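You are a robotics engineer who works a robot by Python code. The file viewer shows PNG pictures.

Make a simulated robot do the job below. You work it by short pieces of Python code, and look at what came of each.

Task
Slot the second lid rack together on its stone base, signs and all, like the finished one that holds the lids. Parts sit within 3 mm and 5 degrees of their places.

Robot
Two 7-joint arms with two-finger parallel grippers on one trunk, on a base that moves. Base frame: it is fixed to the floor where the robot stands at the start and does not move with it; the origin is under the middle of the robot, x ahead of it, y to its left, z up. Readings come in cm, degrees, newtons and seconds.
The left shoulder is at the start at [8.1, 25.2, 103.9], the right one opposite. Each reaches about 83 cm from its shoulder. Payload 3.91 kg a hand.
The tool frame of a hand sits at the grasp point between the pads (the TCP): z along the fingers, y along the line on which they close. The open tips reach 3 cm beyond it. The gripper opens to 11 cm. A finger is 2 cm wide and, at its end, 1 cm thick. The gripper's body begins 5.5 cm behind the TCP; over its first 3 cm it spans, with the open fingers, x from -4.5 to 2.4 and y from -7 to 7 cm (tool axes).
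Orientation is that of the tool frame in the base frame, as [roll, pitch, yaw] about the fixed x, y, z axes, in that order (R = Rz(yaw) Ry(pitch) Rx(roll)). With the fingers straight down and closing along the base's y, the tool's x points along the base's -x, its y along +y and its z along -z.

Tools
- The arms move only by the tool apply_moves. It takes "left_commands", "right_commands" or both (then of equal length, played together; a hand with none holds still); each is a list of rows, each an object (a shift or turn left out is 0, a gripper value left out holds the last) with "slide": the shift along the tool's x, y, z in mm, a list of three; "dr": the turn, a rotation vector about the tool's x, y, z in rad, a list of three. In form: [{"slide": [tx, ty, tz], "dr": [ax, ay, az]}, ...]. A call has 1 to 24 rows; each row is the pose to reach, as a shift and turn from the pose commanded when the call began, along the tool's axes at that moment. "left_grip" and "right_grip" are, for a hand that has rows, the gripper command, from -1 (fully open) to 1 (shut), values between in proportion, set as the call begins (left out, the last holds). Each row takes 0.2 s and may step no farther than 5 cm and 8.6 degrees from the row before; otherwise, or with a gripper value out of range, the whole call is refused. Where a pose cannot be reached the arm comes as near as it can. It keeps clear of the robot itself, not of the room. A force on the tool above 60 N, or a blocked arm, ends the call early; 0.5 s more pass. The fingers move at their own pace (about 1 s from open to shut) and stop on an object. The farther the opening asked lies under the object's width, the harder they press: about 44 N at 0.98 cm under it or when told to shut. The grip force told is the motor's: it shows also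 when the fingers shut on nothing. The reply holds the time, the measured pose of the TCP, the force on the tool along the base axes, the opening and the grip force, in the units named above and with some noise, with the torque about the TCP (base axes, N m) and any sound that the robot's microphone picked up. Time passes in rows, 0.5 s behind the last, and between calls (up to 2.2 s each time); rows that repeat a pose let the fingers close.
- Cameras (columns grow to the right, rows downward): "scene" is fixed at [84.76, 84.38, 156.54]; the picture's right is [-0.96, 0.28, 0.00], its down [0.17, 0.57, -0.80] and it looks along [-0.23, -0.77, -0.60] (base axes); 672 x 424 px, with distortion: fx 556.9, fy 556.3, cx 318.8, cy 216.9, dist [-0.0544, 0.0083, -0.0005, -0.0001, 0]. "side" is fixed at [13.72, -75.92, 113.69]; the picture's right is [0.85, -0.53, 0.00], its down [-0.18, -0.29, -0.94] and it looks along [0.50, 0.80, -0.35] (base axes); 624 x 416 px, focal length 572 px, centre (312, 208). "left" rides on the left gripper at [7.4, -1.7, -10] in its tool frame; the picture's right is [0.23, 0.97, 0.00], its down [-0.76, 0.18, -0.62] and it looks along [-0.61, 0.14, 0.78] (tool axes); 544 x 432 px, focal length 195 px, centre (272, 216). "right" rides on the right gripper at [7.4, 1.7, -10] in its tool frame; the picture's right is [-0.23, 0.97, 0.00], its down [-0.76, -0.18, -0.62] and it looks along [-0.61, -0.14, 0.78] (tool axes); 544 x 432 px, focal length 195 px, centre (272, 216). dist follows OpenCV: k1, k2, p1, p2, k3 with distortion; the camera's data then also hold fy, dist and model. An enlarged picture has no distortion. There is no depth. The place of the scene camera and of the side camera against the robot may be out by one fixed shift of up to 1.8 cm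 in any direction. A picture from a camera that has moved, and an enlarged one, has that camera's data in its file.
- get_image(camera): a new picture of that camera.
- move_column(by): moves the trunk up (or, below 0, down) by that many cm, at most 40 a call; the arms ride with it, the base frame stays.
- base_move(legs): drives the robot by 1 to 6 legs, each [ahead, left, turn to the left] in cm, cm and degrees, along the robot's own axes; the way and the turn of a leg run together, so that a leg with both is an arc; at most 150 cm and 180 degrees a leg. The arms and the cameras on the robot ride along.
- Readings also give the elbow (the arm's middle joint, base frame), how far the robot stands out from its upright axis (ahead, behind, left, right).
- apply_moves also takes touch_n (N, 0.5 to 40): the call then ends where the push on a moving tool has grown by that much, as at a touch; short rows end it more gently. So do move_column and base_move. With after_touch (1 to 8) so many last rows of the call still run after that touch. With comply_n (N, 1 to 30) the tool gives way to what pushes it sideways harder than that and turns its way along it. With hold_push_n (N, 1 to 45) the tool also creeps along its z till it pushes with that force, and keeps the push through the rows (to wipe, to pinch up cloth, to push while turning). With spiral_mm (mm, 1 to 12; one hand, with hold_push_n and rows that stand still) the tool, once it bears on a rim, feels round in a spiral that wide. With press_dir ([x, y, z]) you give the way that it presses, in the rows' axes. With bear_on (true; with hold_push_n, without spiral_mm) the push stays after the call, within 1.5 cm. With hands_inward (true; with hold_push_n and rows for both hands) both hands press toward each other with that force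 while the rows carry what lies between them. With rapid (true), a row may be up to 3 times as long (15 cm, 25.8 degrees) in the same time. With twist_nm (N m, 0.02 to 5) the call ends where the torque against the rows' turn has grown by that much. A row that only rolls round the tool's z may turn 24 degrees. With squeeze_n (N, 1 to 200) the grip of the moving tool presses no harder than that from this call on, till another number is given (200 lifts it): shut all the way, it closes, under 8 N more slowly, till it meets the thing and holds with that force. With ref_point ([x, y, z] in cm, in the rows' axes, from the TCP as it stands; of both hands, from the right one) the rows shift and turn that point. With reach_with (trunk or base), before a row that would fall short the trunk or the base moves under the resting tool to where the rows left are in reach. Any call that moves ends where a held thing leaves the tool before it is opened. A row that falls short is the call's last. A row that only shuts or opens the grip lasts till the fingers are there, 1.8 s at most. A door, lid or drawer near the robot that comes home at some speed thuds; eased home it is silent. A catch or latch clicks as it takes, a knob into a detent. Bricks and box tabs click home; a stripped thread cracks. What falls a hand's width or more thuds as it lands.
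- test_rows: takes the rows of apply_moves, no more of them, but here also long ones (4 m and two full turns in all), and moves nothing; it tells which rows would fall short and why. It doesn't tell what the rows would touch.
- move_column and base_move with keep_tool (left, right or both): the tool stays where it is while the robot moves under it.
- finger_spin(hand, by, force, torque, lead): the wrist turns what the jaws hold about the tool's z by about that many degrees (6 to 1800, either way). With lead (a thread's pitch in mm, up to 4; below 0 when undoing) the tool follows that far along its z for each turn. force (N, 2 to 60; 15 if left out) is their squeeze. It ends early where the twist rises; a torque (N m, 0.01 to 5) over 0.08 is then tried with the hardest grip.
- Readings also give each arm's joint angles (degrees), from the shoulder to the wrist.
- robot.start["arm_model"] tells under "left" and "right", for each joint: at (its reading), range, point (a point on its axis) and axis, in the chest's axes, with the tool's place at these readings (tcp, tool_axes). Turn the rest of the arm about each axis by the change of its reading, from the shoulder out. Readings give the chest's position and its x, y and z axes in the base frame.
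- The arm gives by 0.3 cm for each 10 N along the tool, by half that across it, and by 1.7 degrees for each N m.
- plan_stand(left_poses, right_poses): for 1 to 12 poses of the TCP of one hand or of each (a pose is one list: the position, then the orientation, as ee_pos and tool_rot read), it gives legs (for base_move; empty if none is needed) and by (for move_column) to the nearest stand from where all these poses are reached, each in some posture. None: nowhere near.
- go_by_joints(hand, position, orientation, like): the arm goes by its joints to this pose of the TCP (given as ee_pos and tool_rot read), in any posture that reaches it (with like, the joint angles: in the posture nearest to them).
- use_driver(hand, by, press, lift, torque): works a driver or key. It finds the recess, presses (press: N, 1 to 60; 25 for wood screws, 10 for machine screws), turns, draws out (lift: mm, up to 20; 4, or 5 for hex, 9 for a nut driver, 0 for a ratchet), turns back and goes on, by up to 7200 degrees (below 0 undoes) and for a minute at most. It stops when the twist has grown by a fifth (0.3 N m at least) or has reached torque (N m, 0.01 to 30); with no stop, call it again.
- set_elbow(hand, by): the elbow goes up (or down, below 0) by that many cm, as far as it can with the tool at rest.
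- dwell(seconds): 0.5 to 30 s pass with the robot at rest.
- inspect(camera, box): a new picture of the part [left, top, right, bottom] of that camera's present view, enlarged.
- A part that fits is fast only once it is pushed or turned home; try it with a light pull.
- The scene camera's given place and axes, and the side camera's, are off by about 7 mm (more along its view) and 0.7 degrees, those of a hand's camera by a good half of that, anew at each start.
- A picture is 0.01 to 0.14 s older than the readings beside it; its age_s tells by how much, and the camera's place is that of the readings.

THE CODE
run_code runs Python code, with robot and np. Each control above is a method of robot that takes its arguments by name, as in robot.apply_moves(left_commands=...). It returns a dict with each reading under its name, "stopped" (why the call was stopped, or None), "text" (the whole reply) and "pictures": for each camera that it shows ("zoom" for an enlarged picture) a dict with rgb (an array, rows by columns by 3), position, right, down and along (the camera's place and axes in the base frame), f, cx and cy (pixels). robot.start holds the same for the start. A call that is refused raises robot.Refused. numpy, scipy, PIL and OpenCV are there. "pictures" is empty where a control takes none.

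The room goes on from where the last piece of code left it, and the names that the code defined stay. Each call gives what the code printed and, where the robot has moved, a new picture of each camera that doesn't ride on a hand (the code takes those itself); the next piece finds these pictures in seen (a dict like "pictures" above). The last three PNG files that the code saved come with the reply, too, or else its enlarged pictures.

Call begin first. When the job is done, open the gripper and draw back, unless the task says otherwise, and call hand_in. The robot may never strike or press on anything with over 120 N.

Request:
begin()

```text
The code runs in /workdir/runs/start0.
time_s: 0.0
left_ee_pos: [46.31, 10.32, 105.55]
left_tool_rot: [-180.0, 0.0, -179.9]
left_contact_force: [0.0, -0.3, -1.1]
left_moment: [-0.03, -0.01, -0.01]
left_gripper_width: 10.99
left_grasp_force: 0.0
left_joint angles: [134.2, 25.2, -66.7, 99.7, -74.6, 115.2, -100.0]
left_elbow: [38.65, 36.76, 110.75]
right_ee_pos: [33.01, -15.79, 102.21]
right_tool_rot: [-180.0, 0.0, -180.0]
right_contact_force: [-0.6, 1.1, -0.5]
right_moment: [-0.02, 0.01, 0.0]
right_gripper_width: 10.98
right_grasp_force: 0.0
right_joint angles: [126.2, 36.3, -54.7, 131.6, 118.0, -115.1, 102.4]
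right_elbow: [36.09, -42.98, 106.81]
trunk travel left (down, up): [-30.0, 21.4]
robot x, y, heading: [-0.22, -0.21, 0.3]
stands out: [50.9, 31.6, 44.1, 50.6]
chest position: [6.52, 0.02, 104.96]
chest axes: [[0.8328, 0.0, -0.5536], [0.0, 1.0, 0.0], [0.5536, 0.0, 0.8328]]
at 0 s; pictures: scene, side
```

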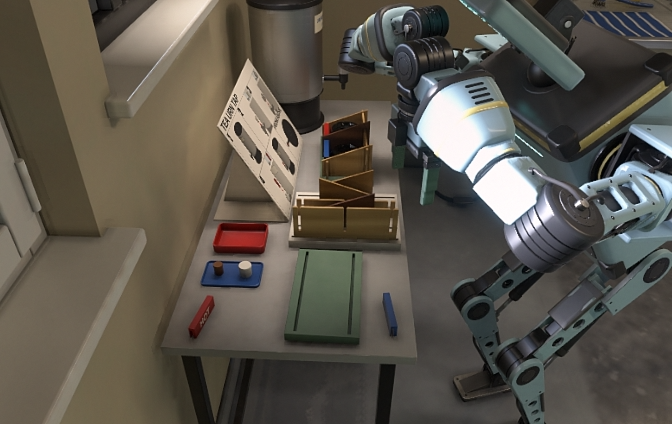

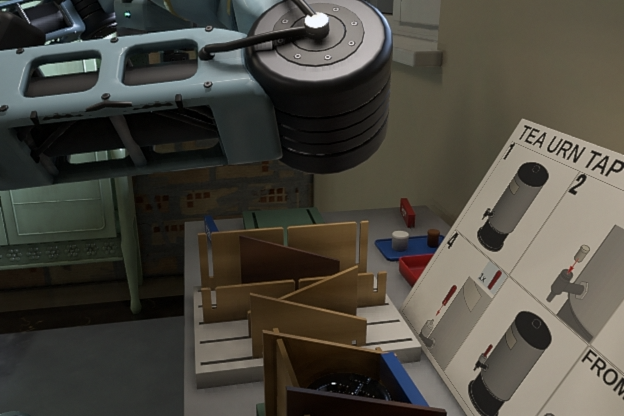

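```python
from PIL import Image
def save(p,name): Image.fromarray(p['rgb']).save(name)
print(robot.start.keys())
print(robot.start['arm_model'])
r=robot.inspect(camera='scene',box=[270,90,420,250]); save(r['pictures']['zoom'],'a.png')
print(r['text'])
r=robot.get_image(camera='left'); save(r['pictures']['left'],'b.png')
r=robot.get_image(camera='right'); save(r['pictures']['right'],'c.png')
print(r['text'])
```

```text
dict_keys(['stopped', 'text', 'time_s', 'left_ee_pos', 'left_tool_rot', 'left_contact_force', 'left_moment', 'left_gripper_width', 'left_grasp_force', 'left_joint angles', 'left_elbow', 'right_ee_pos', 'right_tool_rot', 'right_contact_force', 'right_moment', 'right_gripper_width', 'right_grasp_force', 'right_joint angles', 'right_elbow', 'trunk travel left (down, up)', 'robot x, y, heading', 'stands out', 'chest position', 'chest axes', 'pictures', 'arm_model'])
{'left': {'at': [134.17, 25.23, -66.75, 99.72, -74.55, 115.16, -99.98], 'range': [[-66.0, 170.0], [-23.0, 147.0], [-147.0, 147.0], [2.0, 144.0], [-164.0, 164.0], [-115.0, 115.0], [-172.0, 172.0]], 'point': [[2.0, 18.2, 0.0], [2.0, 25.2, 0.0], [8.48, 29.45, 6.29], [23.61, 36.89, 22.64], [24.51, 28.97, 29.13], [22.35, 10.35, 38.36], [25.39, 10.35, 33.77]], 'axis': [[0.0, -1.0, 0.0], [-0.6968, 0.0, 0.7173], [-0.6489, -0.4262, -0.6303], [0.7608, -0.3571, -0.5418], [0.1038, 0.8912, -0.4416], [0.8201, 0.1745, 0.545], [-0.5535, 0.0001, 0.8329]], 'slides': [False, False, False, False, False, False, False], 'tcp': [32.86, 10.35, 22.53], 'tool_axes': [[-0.8329, -0.0012, -0.5535], [-0.001, 1.0, -0.0007], [0.5535, -0.0001, -0.8329]]}, 'right': {'at': [126.23, 36.28, -54.66, 131.59, 118.04, -115.1, 102.37], 'range': [[-66.0, 170.0], [-23.0, 147.0], [-147.0, 147.0], [2.0, 144.0], [-164.0, 164.0], [-115.0, 115.0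], [-172.0, 172.0]], 'point': [[2.0, -18.2, 0.0], [2.0, -25.2, 0.0], [8.49, -31.11, 4.76], [23.78, -42.92, 18.11], [21.44, -34.24, 23.1], [13.17, -15.76, 28.24], [16.21, -15.76, 23.66]], 'axis': [[0.0, -1.0, 0.0], [0.591, 0.0, -0.8067], [0.6503, -0.5917, 0.4764], [-0.7582, -0.4663, 0.4558], [-0.3961, 0.8846, 0.246], [0.8136, 0.2139, 0.5407], [0.5535, 0.0, -0.8329]], 'slides': [False, False, False, False, False, False, False], 'tcp': [23.69, -15.76, 12.41], 'tool_axes': [[-0.8329, 0.0003, -0.5535], [0.0002, 1.0, 0.0001], [0.5535, 0.0, -0.8329]]}}
2.63 times; it has an f, cx and cy of its own
taken
at 0 s; pictures: a.png, b.png, c.png
```

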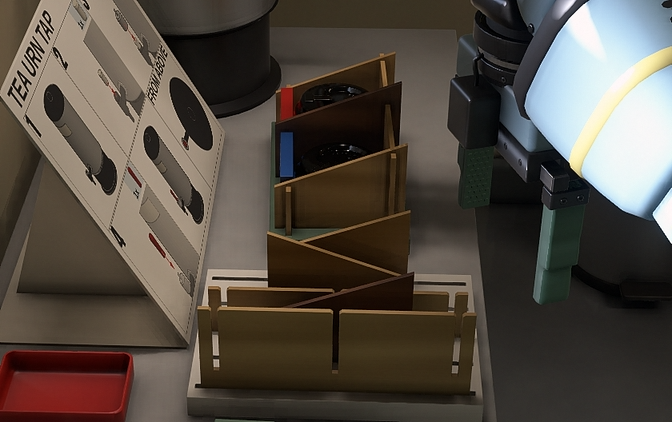

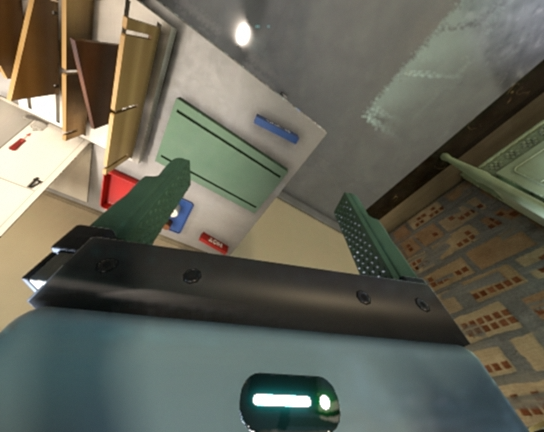

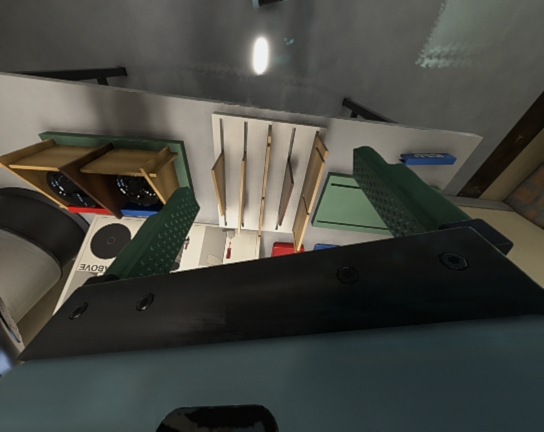

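```python
def zoom(cam,box,name):
    r=robot.inspect(camera=cam,box=box); p=r['pictures']['zoom']; save(p,name); return p
z1=zoom('scene',[300,100,400,180],'a.png')
z2=zoom('scene',[280,160,410,255],'b.png')
z3=zoom('side',[180,200,440,416],'c.png')
for k,v in z1.items():
    if k!='rgb': print(k,v)
for c in robot.start['pictures']:
    print(c,{k:v for k,v in robot.start['pictures'][c].items() if k!='rgb'})
```

```text
position [ 84.76  84.38 156.54]
right [-0.9595  0.2818  0.    ]
down [ 0.1689  0.575  -0.8006]
along [-0.2256 -0.7681 -0.5993]
f 2924.9
cx 171.4
cy 616.4
age_s 0.101
scene {'position': array([ 84.76,  84.38, 156.54]), 'right': array([-0.9595,  0.2818,  0.    ]), 'down': array([ 0.1689,  0.575 , -0.8006]), 'along': array([-0.2256, -0.7681, -0.5993]), 'f': 556.9, 'cx': 318.8, 'cy': 216.9, 'fy': 556.3, 'dist': array([-0.0544,  0.0083, -0.0005, -0.0001,  0.    ]), 'model': 'radial', 'age_s': 0.101}
right {'position': array([ 25.69, -14.  , 112.31]), 'right': array([ 2.265e-01,  9.740e-01, -8.000e-04]), 'down': array([ 0.762 , -0.1766,  0.623 ]), 'along': array([ 0.6067, -0.1417, -0.7822]), 'f': 194.9, 'cx': 272.0, 'cy': 216.0, 'age_s': 0.044}
left {'position': array([ 38.88,   8.44, 115.61]), 'right': array([-0.2291,  0.9734,  0.0022]), 'down': array([0.7608, 0.1778, 0.6241]), 'along': array([ 0.6072,  0.1447, -0.7813]), 'f': 194.9, 'cx': 272.0, 'cy': 216.0, 'age_s': 0.031}
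side {'position': array([ 13.72, -75.92, 113.69]), 'right': array([ 0.8475, -0.5309,  0.    ]), 'down': array([-0.1834, -0.2928, -0.9384]), 'along': array([ 0.4982,  0.7953, -0.3455]), 'f': 571.5, 'cx': 312.0, 'cy': 208.0, 'age_s': 0.104}
at 0 s; pictures: a.png, b.png, c.png
```

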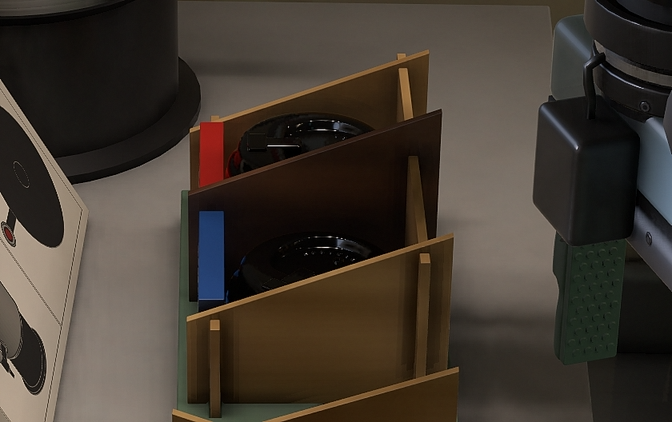

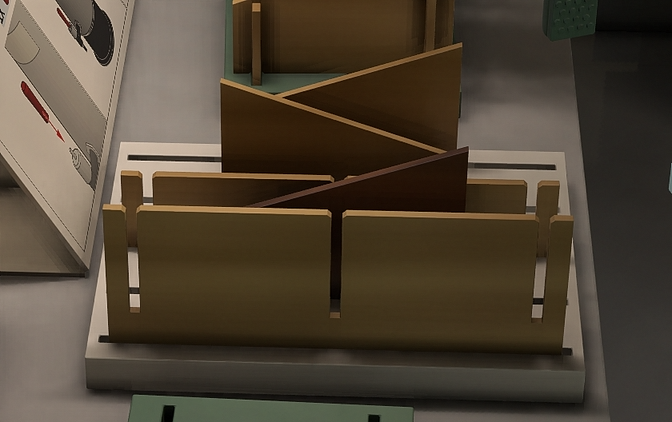

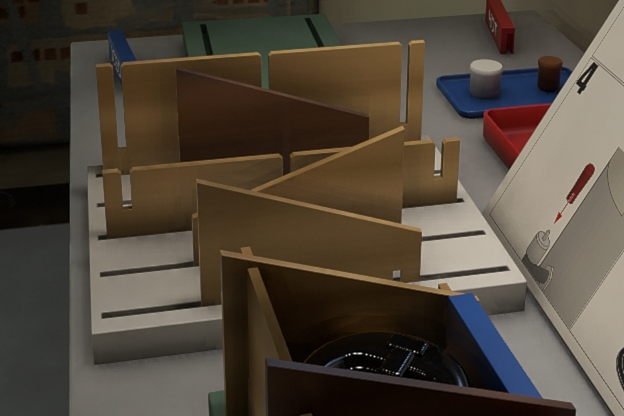

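```python
import cv2, pickle, time
from scipy.spatial.transform import Rotation as Rot
np.set_printoptions(precision=2,suppress=True,linewidth=150)
def ray(p,u,v):
    if 'dist' in p and p['dist'] is not None:
        K=np.array([[p['f'],0,p['cx']],[0,p.get('fy',p['f']),p['cy']],[0,0,1]])
        x,y=cv2.undistortPoints(np.array([[[u,v]]],float),K,np.array(p['dist'],float))[0,0]
    else:
        x=(u-p['cx'])/p['f']; y=(v-p['cy'])/p['f']
    d=np.array(p['along'])+x*np.array(p['right'])+y*np.array(p['down'])
    return np.array(p['position'],float),d/np.linalg.norm(d)
def tri(*obs):
    A=np.zeros((3,3));b=np.zeros(3);rs=[]
    for p,u,v in obs:
        o,d=ray(p,u,v);M=np.eye(3)-np.outer(d,d);A+=M;b+=M@o;rs.append((o,M))
    X=np.linalg.solve(A,b)
    return X,np.array([np.linalg.norm(M@(X-o)) for o,M in rs])
def onz(p,u,v,z):
    o,d=ray(p,u,v);return o+d*(z-o[2])/d[2]
def proj(p,X):
    X=np.atleast_2d(np.array(X,float))-np.array(p['position'])
    z=X@np.array(p['along']);x=X@np.array(p['right'])/z;y=X@np.array(p['down'])/z
    if 'dist' in p and p['dist'] is not None:
        k1,k2,p1,p2,k3=p['dist'];r2=x*x+y*y;s=1+k1*r2+k2*r2*r2+k3*r2**3
        x,y=x*s+2*p1*x*y+p2*(r2+2*x*x),y*s+p1*(r2+2*y*y)+2*p2*x*y
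    return np.stack([x*p['f']+p['cx'],y*p.get('fy',p['f'])+p['cy']],1)
S0=robot.start['pictures']
print('dark tall',tri((z2,468,148),(z3,177,69)))
print('light2 tall',tri((z2,221,80),(z3,404,127)))
print('light1 tall',tri((z2,462,44),(z3,197,180)))
print('tall rail near end',tri((z2,573,217),(z3,97,65)))
print('tall rail far end',tri((z2,104,206),(z3,424,41)))
print('low rail near end',tri((z2,559,182),(z3,104,170)))
print('low rail far end',tri((z2,121,172),(z3,459,138)))
print('table corner',tri((S0['scene'],417,359),(z3,70,43)))
print('holder corner',tri((z2,566,152),(z3,93,334)))
print('holder corner',tri((z2,121,143),(z3,526,282)))
print('finished light tall',tri((z1,454,234),(z3,221,251)))
print('finished dark tall',tri((z1,442,110),(z3,266,360)))
```

```text
dark tall (array([ 42.52, -12.83,  84.53]), array([0.32, 0.32]))
light2 tall (array([ 52.33, -25.2 ,  82.78]), array([0.18, 0.18]))
light1 tall (array([ 38.12, -24.78,  82.89]), array([0.38, 0.38]))
tall rail near end (array([39.02, -7.02, 83.5 ]), array([0.33, 0.33]))
tall rail far end (array([ 61.64, -14.91,  83.27]), array([0.09, 0.09]))
low rail near end (array([ 36.07, -15.03,  79.65]), array([0.35, 0.35]))
low rail far end (array([ 58.72, -23.  ,  79.36]), array([0.12, 0.12]))
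table corner (array([47.79, 24.94, 72.57]), array([0.22, 0.22]))
holder corner (array([ 31.33, -24.28,  74.61]), array([0.34, 0.34]))
holder corner (array([ 56.25, -33.02,  74.25]), array([0.12, 0.12]))
finished light tall (array([ 34.78, -34.38,  84.43]), array([0.41, 0.41]))
finished dark tall (array([ 31.67, -44.42,  85.88]), array([0.47, 0.47]))
at 0 s; pictures: none, as the robot has not moved
```

```python
ST=dict(robot.start)
def upd(r):
    for k,v in r.items():
        if k not in('pictures','text'): ST[k]=v
    return r
def R_of(rpy): return Rot.from_euler('xyz',rpy,degrees=True).as_matrix()
def rpy_of(R): return Rot.from_matrix(R).as_euler('xyz',degrees=True)
def pose(h): return np.array(ST[h+'_ee_pos'],float),R_of(ST[h+'_tool_rot'])
def mosaic(cam,box=None,k=3):
    W,H={'left':(544,432),'right':(544,432),'scene':(672,424),'side':(624,416)}[cam]
    if box is None: box=[0,0,W,H]
    tw,th=W/k,H/k
    base=None
    nx=int(np.ceil((box[2]-box[0])/(tw-2)-1e-6));ny=int(np.ceil((box[3]-box[1])/(th-2)-1e-6))
    tiles=[]
    for j in range(ny):
        for i in range(nx):
            l=min(max(0,box[0]+i*(tw-2)),W-tw);t=min(max(0,box[1]+j*(th-2)),H-th)
            b=[int(round(l)),int(round(t)),int(round(l))+int(tw),int(round(t))+int(th)]
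            tiles.append(robot.inspect(camera=cam,box=b)['pictures']['zoom'])
    f0={'left':194.9,'right':194.9,'scene':556.9,'side':571.5}[cam]
    c0={'left':(272,216),'right':(272,216),'scene':(318.8,216.9),'side':(312,208)}[cam]
    f=f0*k; cx=(c0[0]-box[0])*k; cy=(c0[1]-box[1])*k
    ow,oh=int((box[2]-box[0])*k),int((box[3]-box[1])*k)
    out=np.zeros((oh,ow,3),np.uint8)
    for t in tiles:
        s=f/t['f'];M=np.array([[s,0,cx-s*t['cx']],[0,s,cy-s*t['cy']]])
        w=cv2.warpAffine(t['rgb'],M,(ow,oh),flags=cv2.INTER_LINEAR,borderMode=cv2.BORDER_REPLICATE)
        m=cv2.warpAffine(np.full(t['rgb'].shape[:2],255,np.uint8),M,(ow,oh),flags=cv2.INTER_NEAREST)>0
        out[m]=w[m]
    p={kk:np.mean([t[kk] for t in tiles],0) for kk in('position','right','down','along')}
    p.update(rgb=out,f=f,cx=cx,cy=cy,cam=cam,ntiles=len(tiles))
    return p
t=time.time()
m=mosaic('right',[0,80,500,270],3); save(m,'a.png'); print(time.time()-t,m['ntiles'])
r=robot.inspect(camera='right',box=[0,120,200,240]); print(r.keys(),r['text'],r['pictures']['zoom']['rgb'].shape)
```

```text
4.197395324707031 6
dict_keys(['stopped', 'text', '2.72 times; it has an f, cx and cy of its own', 'pictures']) 2.72 times; it has an f, cx and cy of its own (432, 544, 3)
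at 0 s; pictures: a.png
```

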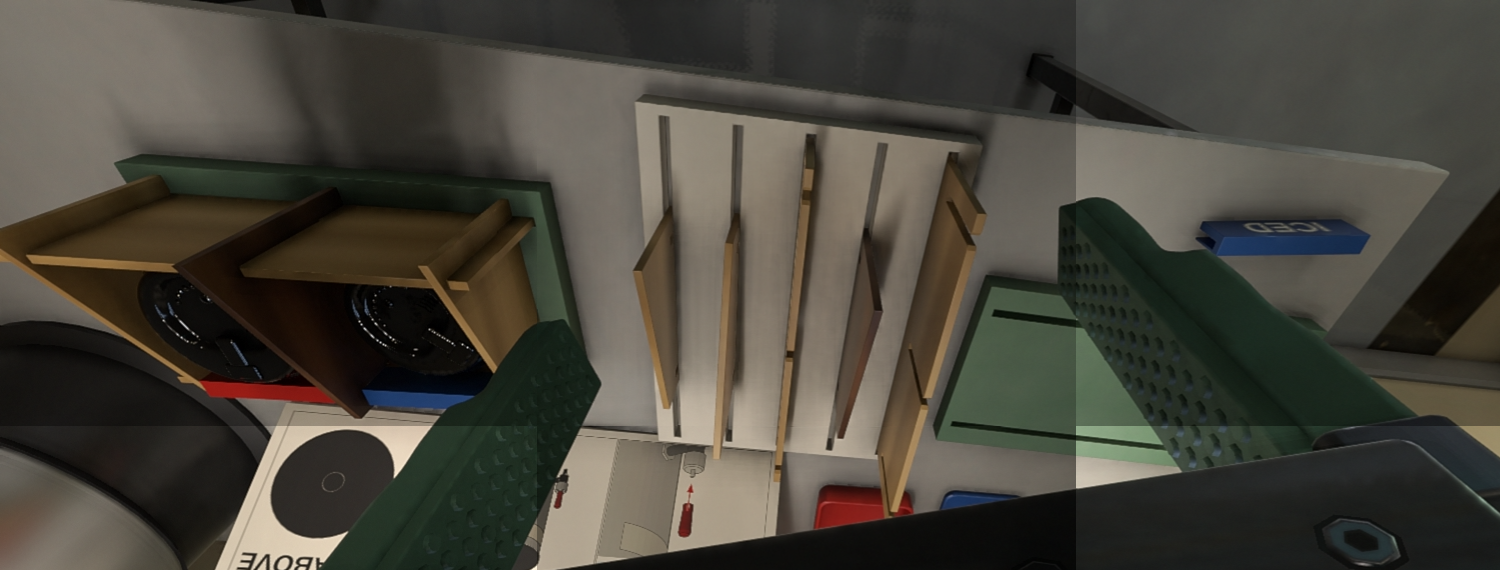

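```python
TH=-19.4
def Rz(a): return Rot.from_euler('z',a,degrees=True).as_matrix()
def Ry(a): return Rot.from_euler('y',a,degrees=True).as_matrix()
def Rx(a): return Rot.from_euler('x',a,degrees=True).as_matrix()
RT=Rz(TH)
def T2B(p): return RT@np.array(p,float)
def B2T(p): return RT.T@np.array(p,float)
R0=np.diag([-1.,1,-1])
def Rdown(yaw=0,pitch=0,roll=0):
    # yaw in table frame; pitch>0 : fingers swing back toward robot (camera looks more straight down)
    return RT@Rz(yaw)@Ry(pitch)@Rx(roll)@R0
def rows_to(h,pos,R,step=2.5,rstep=6,hold=0,ease=True,n=None):
    p0,Ra=pose(h)
    d=Ra.T@(np.array(pos)-p0); rv=Rot.from_matrix(Ra.T@R).as_rotvec()
    if n is None:
        n=max(1,int(np.ceil(max(np.linalg.norm(d)/step,np.degrees(np.linalg.norm(rv))/rstep))))
    s=np.arange(1,n+1)/n
    if ease and n>=4: s=0.6*s+0.4*(0.5-0.5*np.cos(np.pi*s))
    rows=[{'slide':[float(x) for x in d*10*k],'dr':[float(x) for x in rv*k]} for k in s]
    return rows+[rows[-1]]*hold
def brief(h):
    p,R=pose(h); e=Rot.from_matrix(RT.T@R@R0).as_euler('xyz',degrees=True)
    return f"{h} T={B2T(p)} rpy={e} F={B2T(ST[h+'_contact_force'])} M={B2T(ST[h+'_moment'])} w={ST[h+'_gripper_width']} g={ST[h+'_grasp_force']} stop={ST['stopped']}"
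def move(h,pT,R=None,grip=None,step=2.5,rstep=6,hold=0,quiet=False,**kw):
    pos=T2B(pT)
    if R is None: R=pose(h)[1]
    while True:
        rows=rows_to(h,pos,R,step,rstep,hold)
        last=len(rows)<=24
        if not last: rows=rows_to(h,pos,R,step,rstep,0,ease=False)[:20]
        a={h+'_commands':rows}
        if grip is not None: a[h+'_grip']=grip
        r=upd(robot.apply_moves(**a,**kw))
        if last or r['stopped']: break
    if not quiet or r['stopped']: print(brief(h))
    return r
def test(h,pT,R):
    rows=rows_to(h,T2B(pT),R,n=8,ease=False)
    return robot.test_rows(**{h+'_commands':rows})['text']
sc=S0['scene'];sd=S0['side']
print('poster top left',B2T(tri((sc,248,58),(sd,522,119))[0]))
for nm,(u,v) in dict(posterbotL=(290,221),posterbotR=(303,138),urnbase=(300,135),blue1=(391,335),blue2=(386,298),red1=(193,337),red2=(211,303),g1=(284,340),g2=(359,345),g3=(362,256),g4=(298,254),tc1=(163,349),tc2=(417,359),tc3=(391,101)).items():
    print(nm,B2T(onz(sc,u,v,72.6)))
print(brief('left'));print(brief('right'))
print(test('right',[52,-22,102],Rdown(0,0)))
print(test('left',[55,22,100],Rdown(0,0)))
```

```text
poster top left [ 73.09 -17.32 105.35]
posterbotL [64.92 -2.14 72.6 ]
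posterbotR [ 64.92 -44.86  72.6 ]
urnbase [ 66.   -46.74  72.6 ]
blue1 [41.63 33.74 72.6 ]
blue2 [42.19 23.56 72.6 ]
red1 [80.4  36.36 72.6 ]
red2 [78.76 26.99 72.6 ]
g1 [62.5  36.09 72.6 ]
g2 [47.93 36.58 72.6 ]
g3 [47.13 10.25 72.6 ]
g4 [61.89 10.33 72.6 ]
tc1 [85.48 39.68 72.6 ]
tc2 [37.02 39.44 72.6 ]
tc3 [ 36.2  -73.22  72.6 ]
left T=[ 40.25  25.12 105.55] rpy=[-0.   0.  19.5] F=[ 0.1  -0.28 -1.1 ] M=[-0.02 -0.02 -0.01] w=10.99 g=0.0 stop=None
right T=[ 36.38  -3.93 102.21] rpy=[-0.   0.  19.4] F=[-0.93  0.84 -0.5 ] M=[-0.02  0.    0.  ] w=10.98 g=0.0 stop=None
every row is in reach
every row is in reach
at 0 s; pictures: scene, side
```

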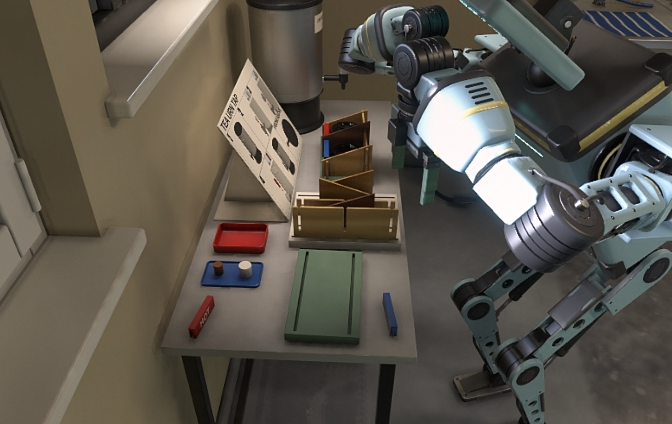

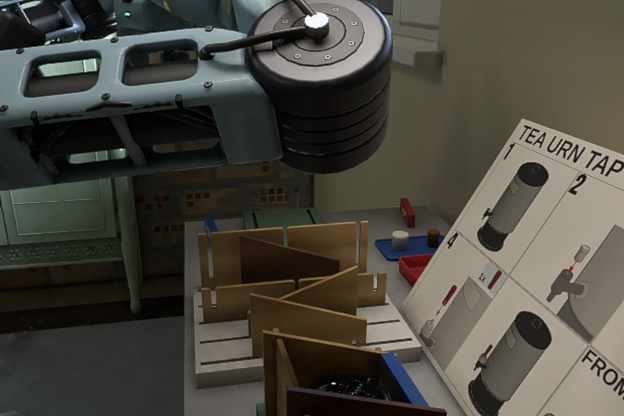

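```python
r=move('left',[58,22,100],Rdown(0,15))
print(r['text'])
V={}
def snap(name,cam='left',box=[0,0,544,280],k=3):
    p=mosaic(cam,box,k)
    if cam in('left','right'): p['tcp'],p['R']=pose(cam)
    V[name]=p; return p
p=snap('L1'); save(p,'a.png')
```

```text
left T=[ 56.28  22.27 100.41] rpy=[ 0.1 13.7  1.8] F=[ 0.1  -0.28  0.5 ] M=[ 0.01 -0.01 -0.02] w=10.99 g=0.1 stop=None
time_s: 2.3
left_ee_pos: [60.48, 2.31, 100.41]
left_tool_rot: [179.9, -13.7, 162.4]
left_contact_force: [0.0, -0.3, 0.5]
left_moment: [0.01, -0.01, -0.02]
left_gripper_width: 10.99
left_grasp_force: 0.1
left_joint angles: [139.6, -8.8, -95.3, 28.7, -70.4, 113.0, -158.1]
left_elbow: [39.01, 17.48, 112.73]
left hand out of reach, approached as far as the arm can: row 8 (row 8: the arm would meet the robot's body; short by 1.6 cm and 2.0 degrees)
right_ee_pos: [33.01, -15.81, 102.2]
right_tool_rot: [-180.0, 0.0, -180.0]
right_contact_force: [-0.6, -0.5, 0.3]
right_moment: [-0.02, 0.01, -0.02]
right_gripper_width: 10.98
right_grasp_force: 0.1
right_joint angles: [126.0, 36.3, -54.8, 131.7, 117.8, -115.0, 102.3]
right_elbow: [36.45, -43.02, 106.99]
left joints allow a turn about the tool's z of: [10.0, -130.0]
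trunk travel left (down, up): [-30.0, 21.4]
robot x, y, heading: [-0.22, -0.21, 0.3]
stands out: [70.7, 31.5, 31.5, 50.6]
chest position: [6.4, -0.03, 105.17]
chest axes: [[0.8336, 0.0001, -0.5524], [0.0, 1.0, 0.0002], [0.5524, -0.0001, 0.8336]]
at 2 s; pictures: scene, side, a.png
```

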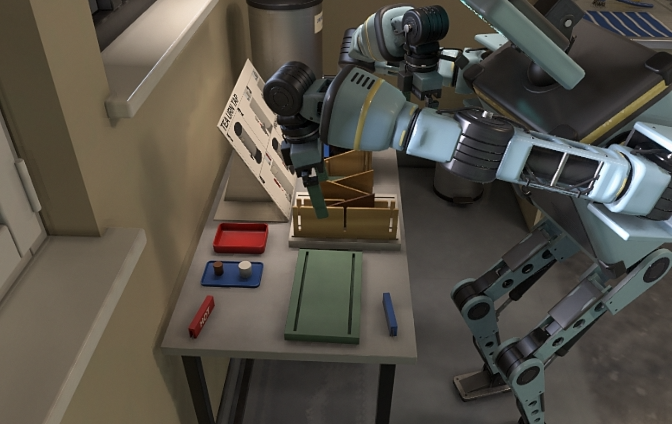

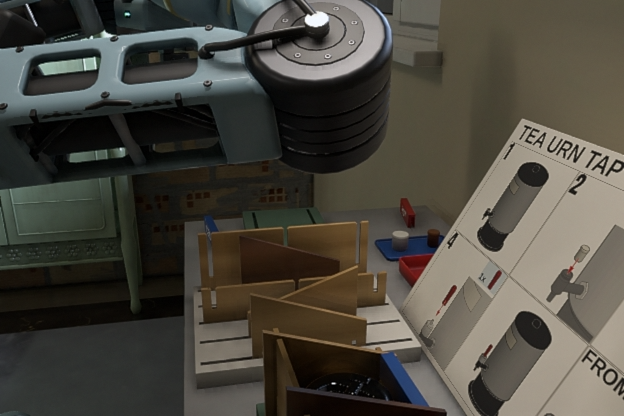

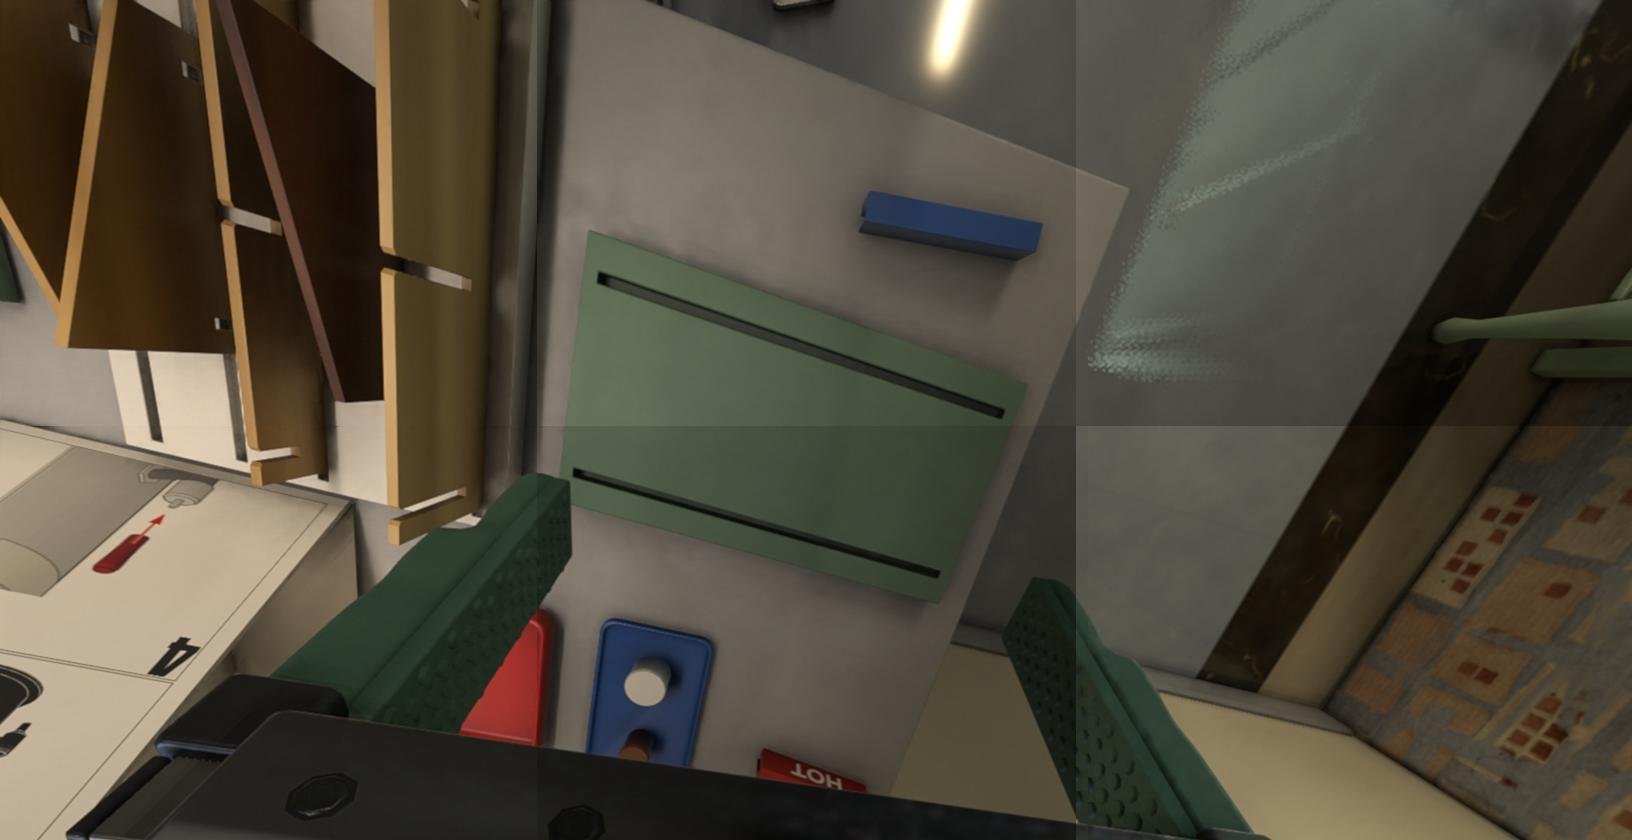

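```python
AM=robot.start['arm_model']
def fk_chest(h,q):
    m=AM[h];R=np.eye(3);t=np.zeros(3);pts=[];axs=[]
    for i in range(7):
        a=np.array(m['axis'][i]);a=a/np.linalg.norm(a);p=np.array(m['point'][i])
        pts.append(R@p+t);axs.append(R@a)
        Ri=Rot.from_rotvec(a*np.radians(q[i]-m['at'][i])).as_matrix()
        t=R@(p-Ri@p)+t;R=R@Ri
    return R@np.array(m['tcp'])+t,R@np.array(m['tool_axes']).T,np.array(pts),np.array(axs)
def chest(): return np.array(ST['chest position']),np.array(ST['chest axes']).T
def fk(h,q,ch=None):
    c,C=ch or chest();p,R,pts,axs=fk_chest(h,q)
    return C@p+c,C@R,pts@C.T+c
p_,R_,pts=fk('left',ST['left_joint angles']);print(p_,rpy_of(R_),pts)
def ony(p,u,v,y):
    o,d=ray(p,u,v);return o+d*(y-o[1])/d[1]
print('toe',onz(sc,455,380,2))
for y in(-10,-12):print('knee R',ony(sc,470,297,y),'hip',ony(sc,590,215,y))
for y in(10,12):print('knee L',ony(sc,515,358,y),ony(sc,620,270,y))
def P(pT,R): return [float(x) for x in T2B(pT)]+[float(x) for x in rpy_of(R)]
poses=[P([51,4,82],Rdown(0)),P([49,23,82],Rdown(90)),P([60,23,79],Rdown(90)),P([51,-13,82],Rdown(0)),P([55,34,83],Rdown(0)),P([55,34,95],Rdown(0))]
print(robot.plan_stand(left_poses=poses))
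print(robot.plan_stand(left_poses=poses+[P([79,31,76],Rdown(90))]))
```

```text
[ 60.51   2.23 100.49] [179.95 -13.71 162.37] [[  8.07  18.17 104.07]
 [  8.07  25.17 104.07]
 [ 17.55  23.64 106.8 ]
 [ 39.3   17.13 112.78]
 [ 48.61  13.53 115.26]
 [ 64.81   0.86 118.95]
 [ 63.56   1.25 113.6 ]]
toe [  8.55 -13.33   2.  ]
knee R [ 12.87 -10.    45.5 ] hip [-19.87 -10.    67.3 ]
knee R [ 11.35 -12.    43.15] hip [-22.09 -12.    65.41]
knee L [ 9.86 10.   41.52] [-13.58  10.    66.16]
knee L [11.88 12.   44.61] [-10.94  12.    68.59]
{'stopped': None, 'text': 'legs: [[7.5, -7.5, 0.0], [0.0, 0.0, -15.0]]\nby: 0.0', 'legs': [[7.5, -7.5, 0.0], [0.0, 0.0, -15.0]], 'by': 0.0, 'pictures': {}}
{'stopped': None, 'text': 'legs: [[7.5, -7.5, 0.0], [0.0, 0.0, -30.0]]\nby: -10.0', 'legs': [[7.5, -7.5, 0.0], [0.0, 0.0, -30.0]], 'by': -10.0, 'pictures': {}}
at 2 s; pictures: scene, side
```

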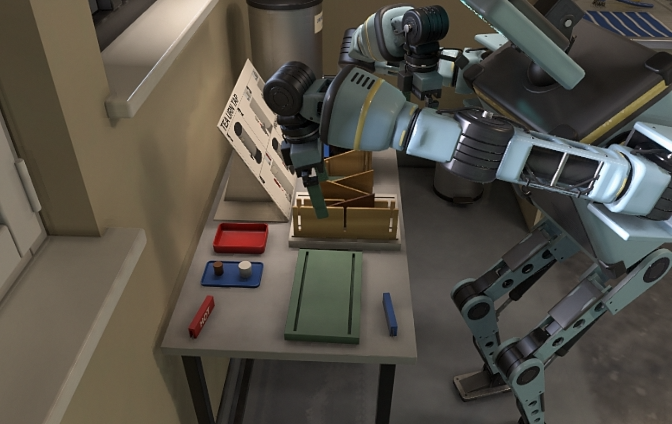

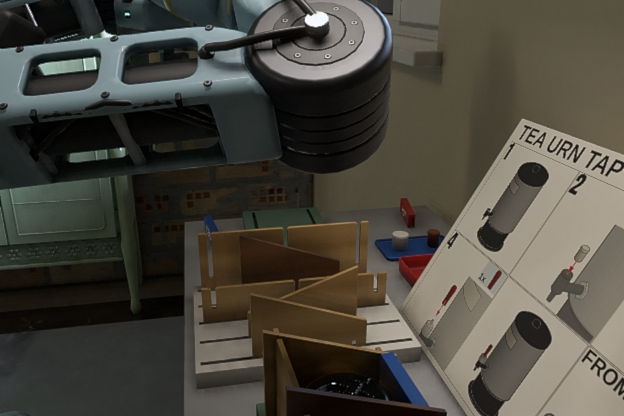

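```python
pts=np.array([B2T(onz(m,u,v,73.5)) for u,v in[(0,322),(100,328),(200,372),(250,415),(280,455)]]);print(pts)
A=np.c_[2*pts[:,:2],np.ones(len(pts))];s=np.linalg.lstsq(A,(pts[:,:2]**2).sum(1),rcond=None)[0];print(s[:2],np.sqrt(s[2]+s[0]**2+s[1]**2))
def ont(p,u,v,t):
    o,d=ray(p,u,v);o=B2T(o);d=B2T(d);return o+d*(t-o[1])/d[1]
def onn(p,u,v,n):
    o,d=ray(p,u,v);o=B2T(o);d=B2T(d);return o+d*(n-o[0])/d[0]
print('tap',ont(sc,345,78,s[1]),'urn top',ont(sc,322,5,s[1]))
print(test('right',[48,-22,100],Rdown(0,0)))
r=move('left',[42,25,100],Rdown(0,0))
r=move('right',[46,-18,100],Rdown(0,0));print(B2T(ST['right_elbow']),ST['right_joint angles'])
p=snap('R1','right'); save(p,'a.png')
```

```text
[[ 58.16 -63.91  73.5 ]
 [ 57.88 -56.68  73.5 ]
 [ 61.42 -51.29  73.5 ]
 [ 65.74 -49.46  73.5 ]
 [ 70.41 -49.05  73.5 ]]
[ 68.37 -59.92] 10.976213373636343
tap [ 52.47 -59.92  86.29] urn top [ 59.85 -59.92 108.96]
every row is in reach
left T=[42.17 25.12 99.93] rpy=[ 0.3  0.3 -0. ] F=[-0.04  0.41 -0.2 ] M=[-0.01 -0.    0.02] w=10.99 g=0.1 stop=None
right T=[ 45.98 -18.01 100.1 ] rpy=[-0.1  0.   0.1] F=[ 0.66  0.23 -0.9 ] M=[-0.01  0.03  0.01] w=10.98 g=0.1 stop=None
[ 38.65 -45.43 107.43] [133.9, 71.0, -70.9, 127.6, 111.4, -110.4, 80.4]
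at 6 s; pictures: scene, side, a.png
```

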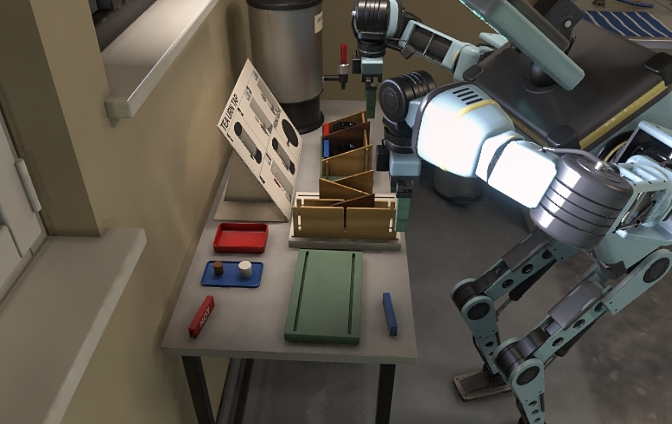

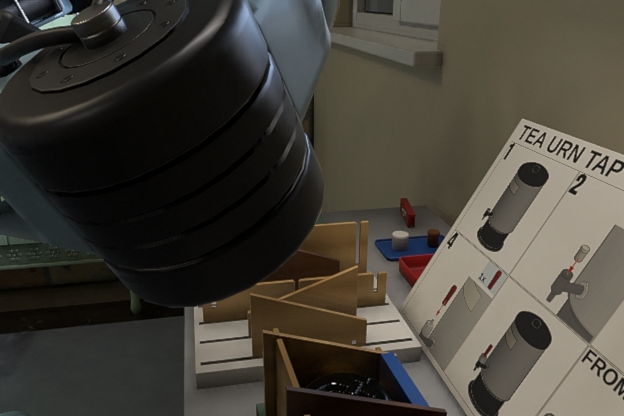

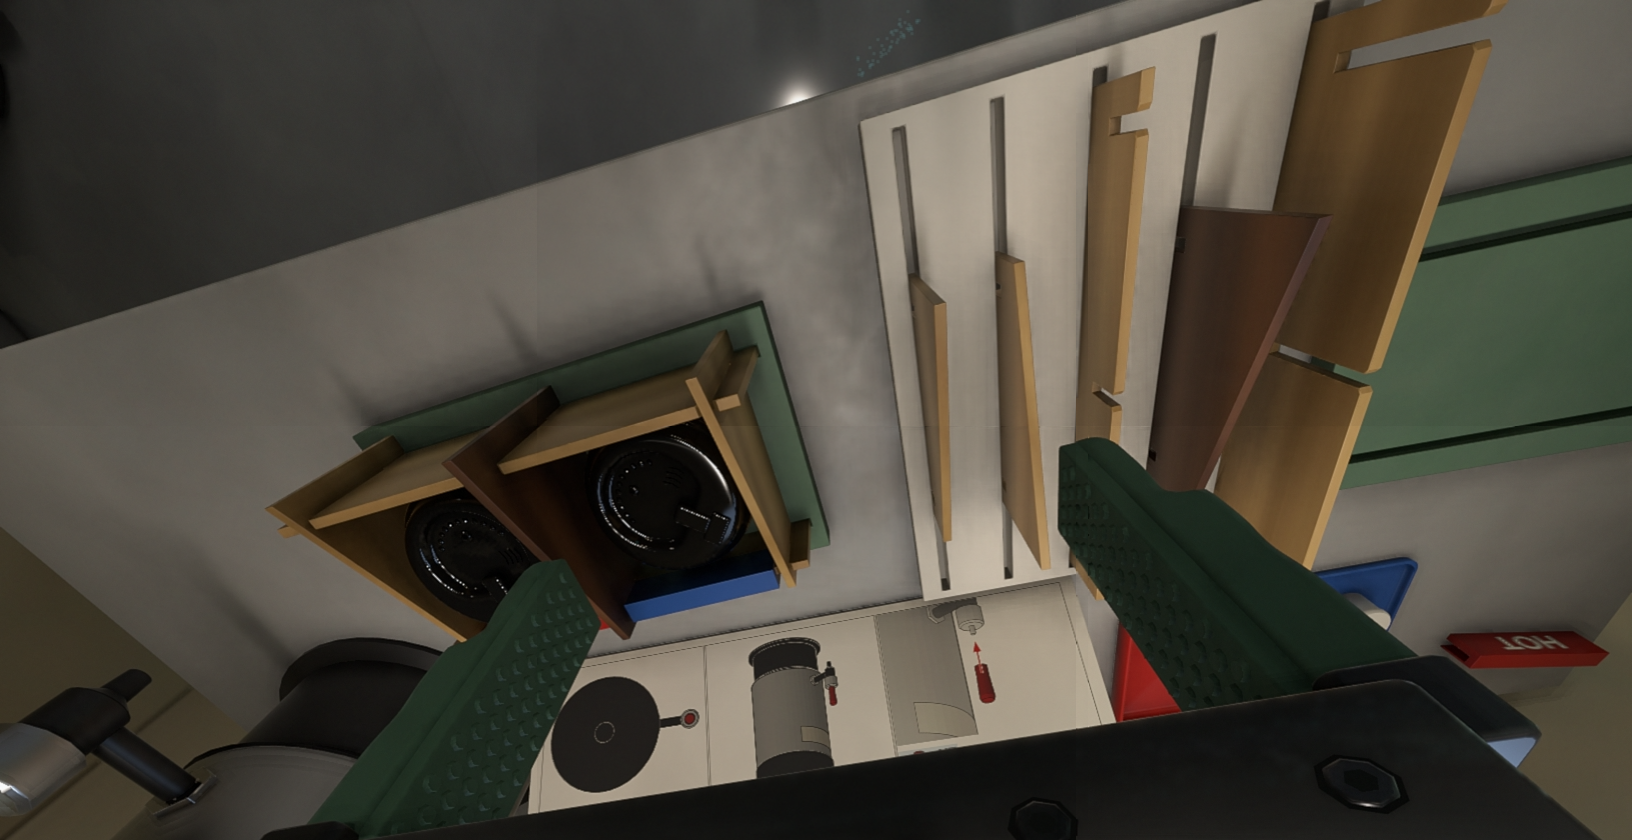

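```python
print(B2T(tri((sc,218,127),(sd,522,119))[0]), ont(sc,218,127,-2), ont(sc,248,58,-45))
for yaw in(-90,90,-60,60):
    print(yaw,test('right',[62,-22,97],Rdown(yaw,0)))
print(test('right',[56,-27,97],Rdown(0,10)))
```

```text
[80.33 -1.74 98.82] [80.23 -2.   98.43] [ 80.27 -45.    98.02]
-90 every row is in reach
90 every row is in reach
-60 every row is in reach
60 every row is in reach
every row is in reach
at 6 s; pictures: scene, side
```

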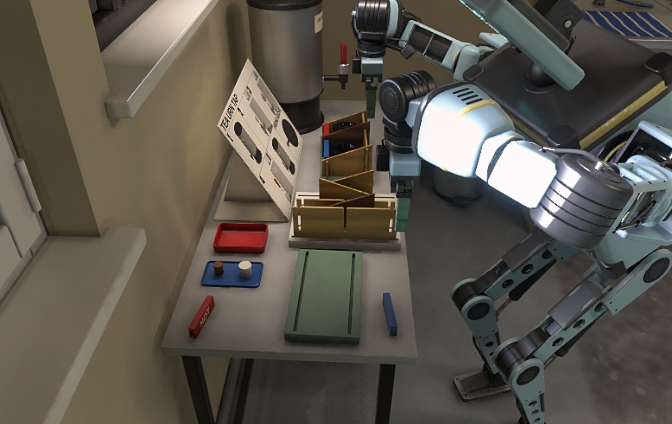

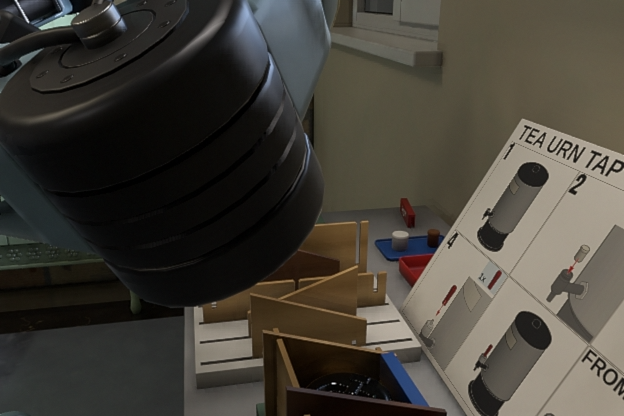

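```python
r=move('right',[55,-28,97],Rdown(0,8));print(B2T(ST['right_elbow']),ST['right_joint angles'])
p=snap('R2','right',[100,0,420,250],4); save(p,'a.png')
r=move('right',[63,-25,97],Rdown(-90,0));print(B2T(ST['right_elbow']),ST['right_joint angles'])
p=snap('R3','right',[100,0,420,250],4); save(p,'b.png')
```

```text
right T=[ 55.09 -27.99  96.8 ] rpy=[ 0.2  8.  -0. ] F=[-0.12 -0.26  0.3 ] M=[ 0.02 -0.    0.  ] w=10.98 g=0.0 stop=None
[ 36.4  -47.72 105.76] [125.0, 77.1, -72.3, 105.0, 102.3, -113.6, 50.7]
right T=[ 62.76 -24.82  97.04] rpy=[  0.2   0.1 -90.3] F=[-0.77  0.37 -0.6 ] M=[ 0.01  0.01 -0.02] w=10.98 g=0.1 stop=None
[ 40.55 -43.78 105.87] [123.8, 66.7, -71.4, 93.0, 91.2, -109.0, 136.3]
at 11 s; pictures: scene, side, a.png, b.png
```

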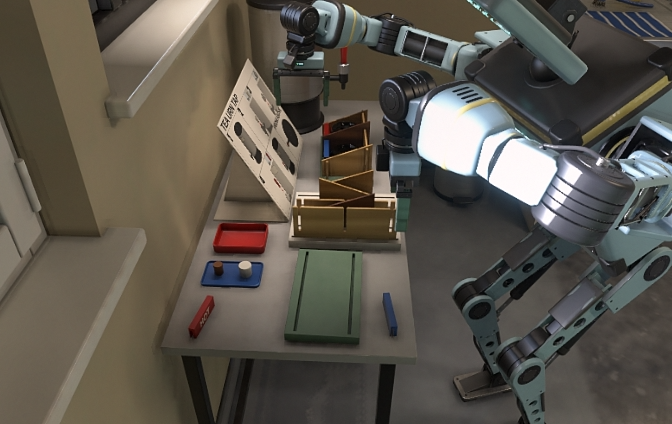

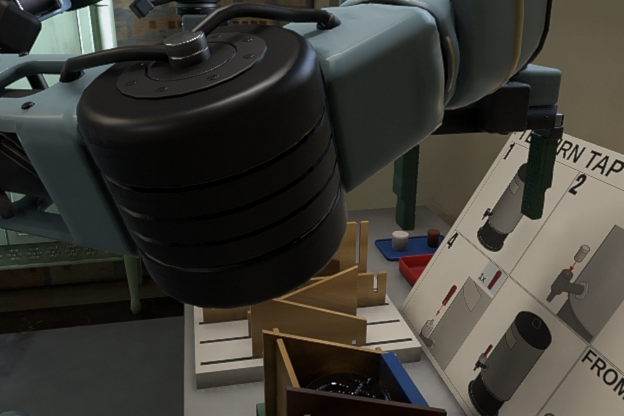

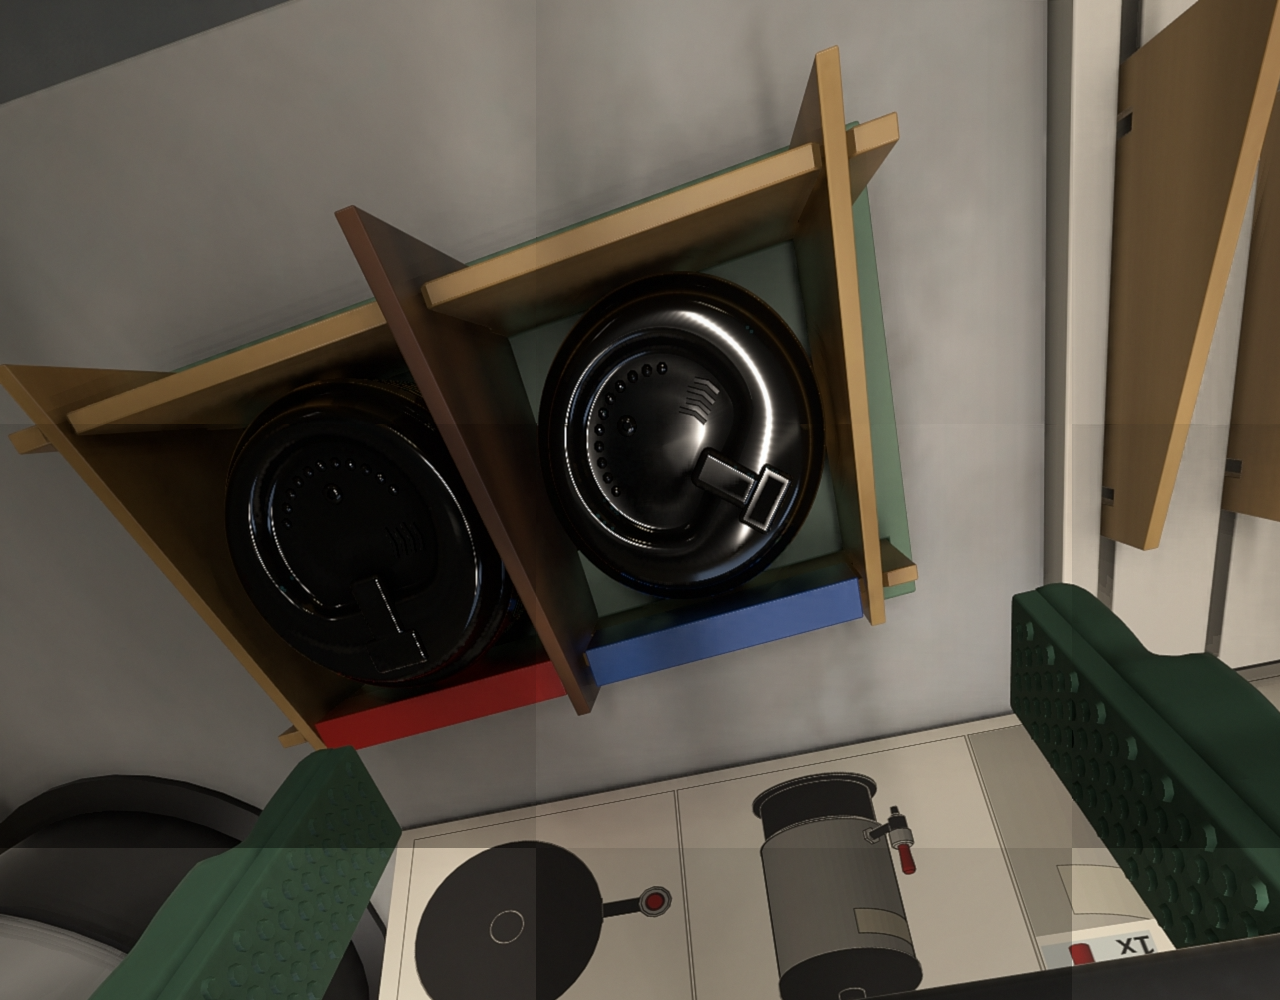

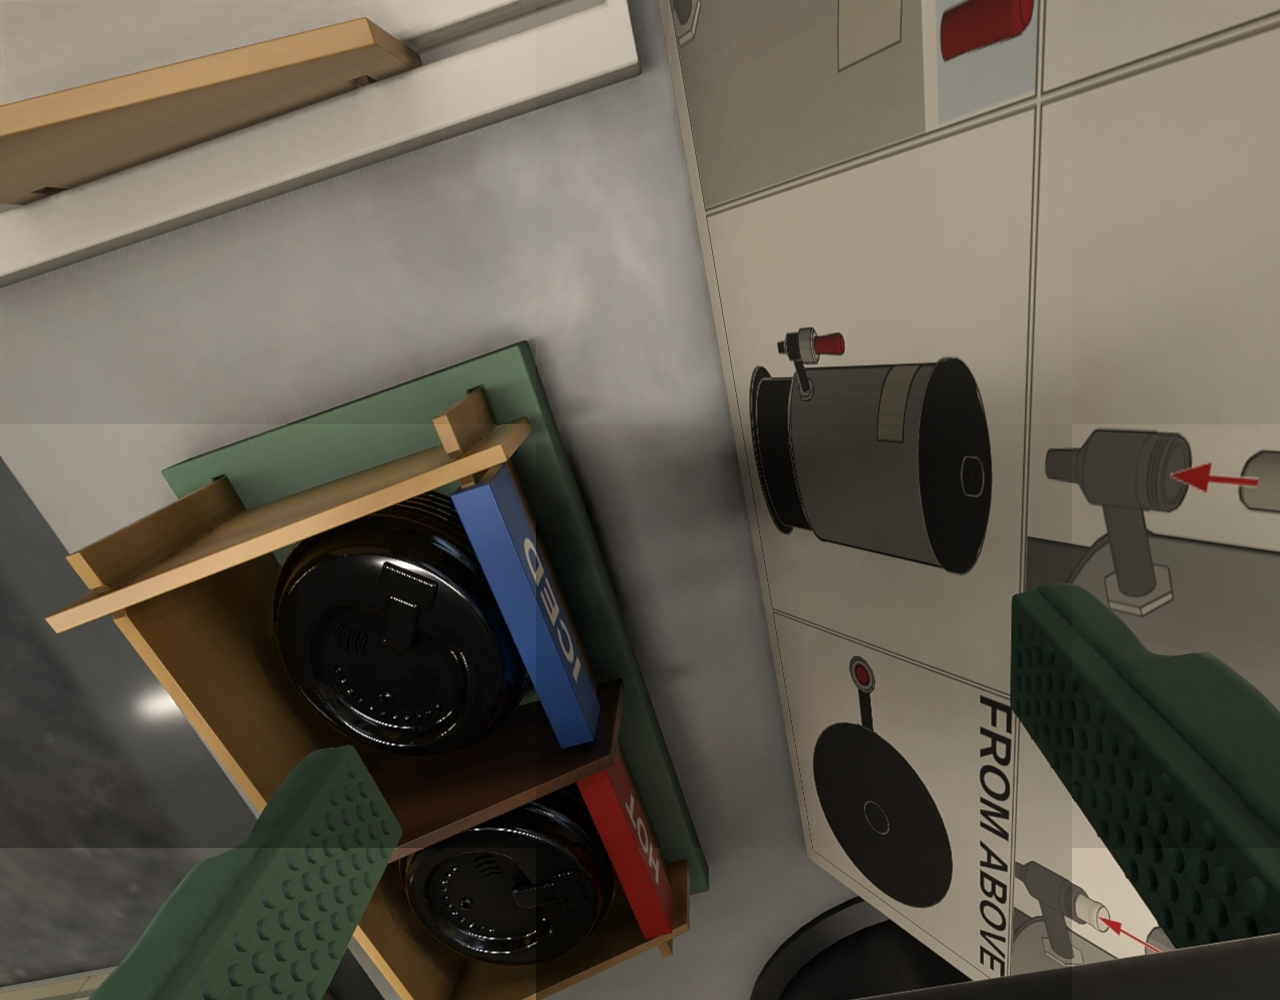

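```python
r=move('right',[50,-32,97],Rdown(-50,0));print(B2T(ST['right_elbow']),ST['right_joint angles'])
p=snap('R4','right',[100,0,420,250],4); save(p,'a.png')
r=move('right',[40,-22,100],Rdown(0,0))
print(test('right',[28,-14,98],Rdown(19.4,0)))
```

```text
right T=[ 50.1  -32.31  97.17] rpy=[ -0.2  -0.1 -49.6] F=[-0.25 -0.19  0.1 ] M=[0.01 0.   0.01] w=10.98 g=0.1 stop=None
[ 28.78 -51.86 106.11] [119.9, 91.5, -65.8, 118.8, 100.5, -108.4, 98.0]
right T=[ 40.03 -21.95  99.95] rpy=[ 0.1  0.1 -0.3] F=[ 0.   0.  -0.3] M=[-0.    0.01 -0.02] w=10.98 g=0.1 stop=None
right hand would fall short: row 2, 3, 4, 5, 6, 7, 8 (row 2: joint 4 at its end (1 is at the shoulder); short by 0.6 cm and 1.0 degrees; the last pose is in reach with the trunk moved by -25.0 cm; with reach_with the robot looks for a place from which the rows are in reach)
at 15 s; pictures: scene, side, a.png
```

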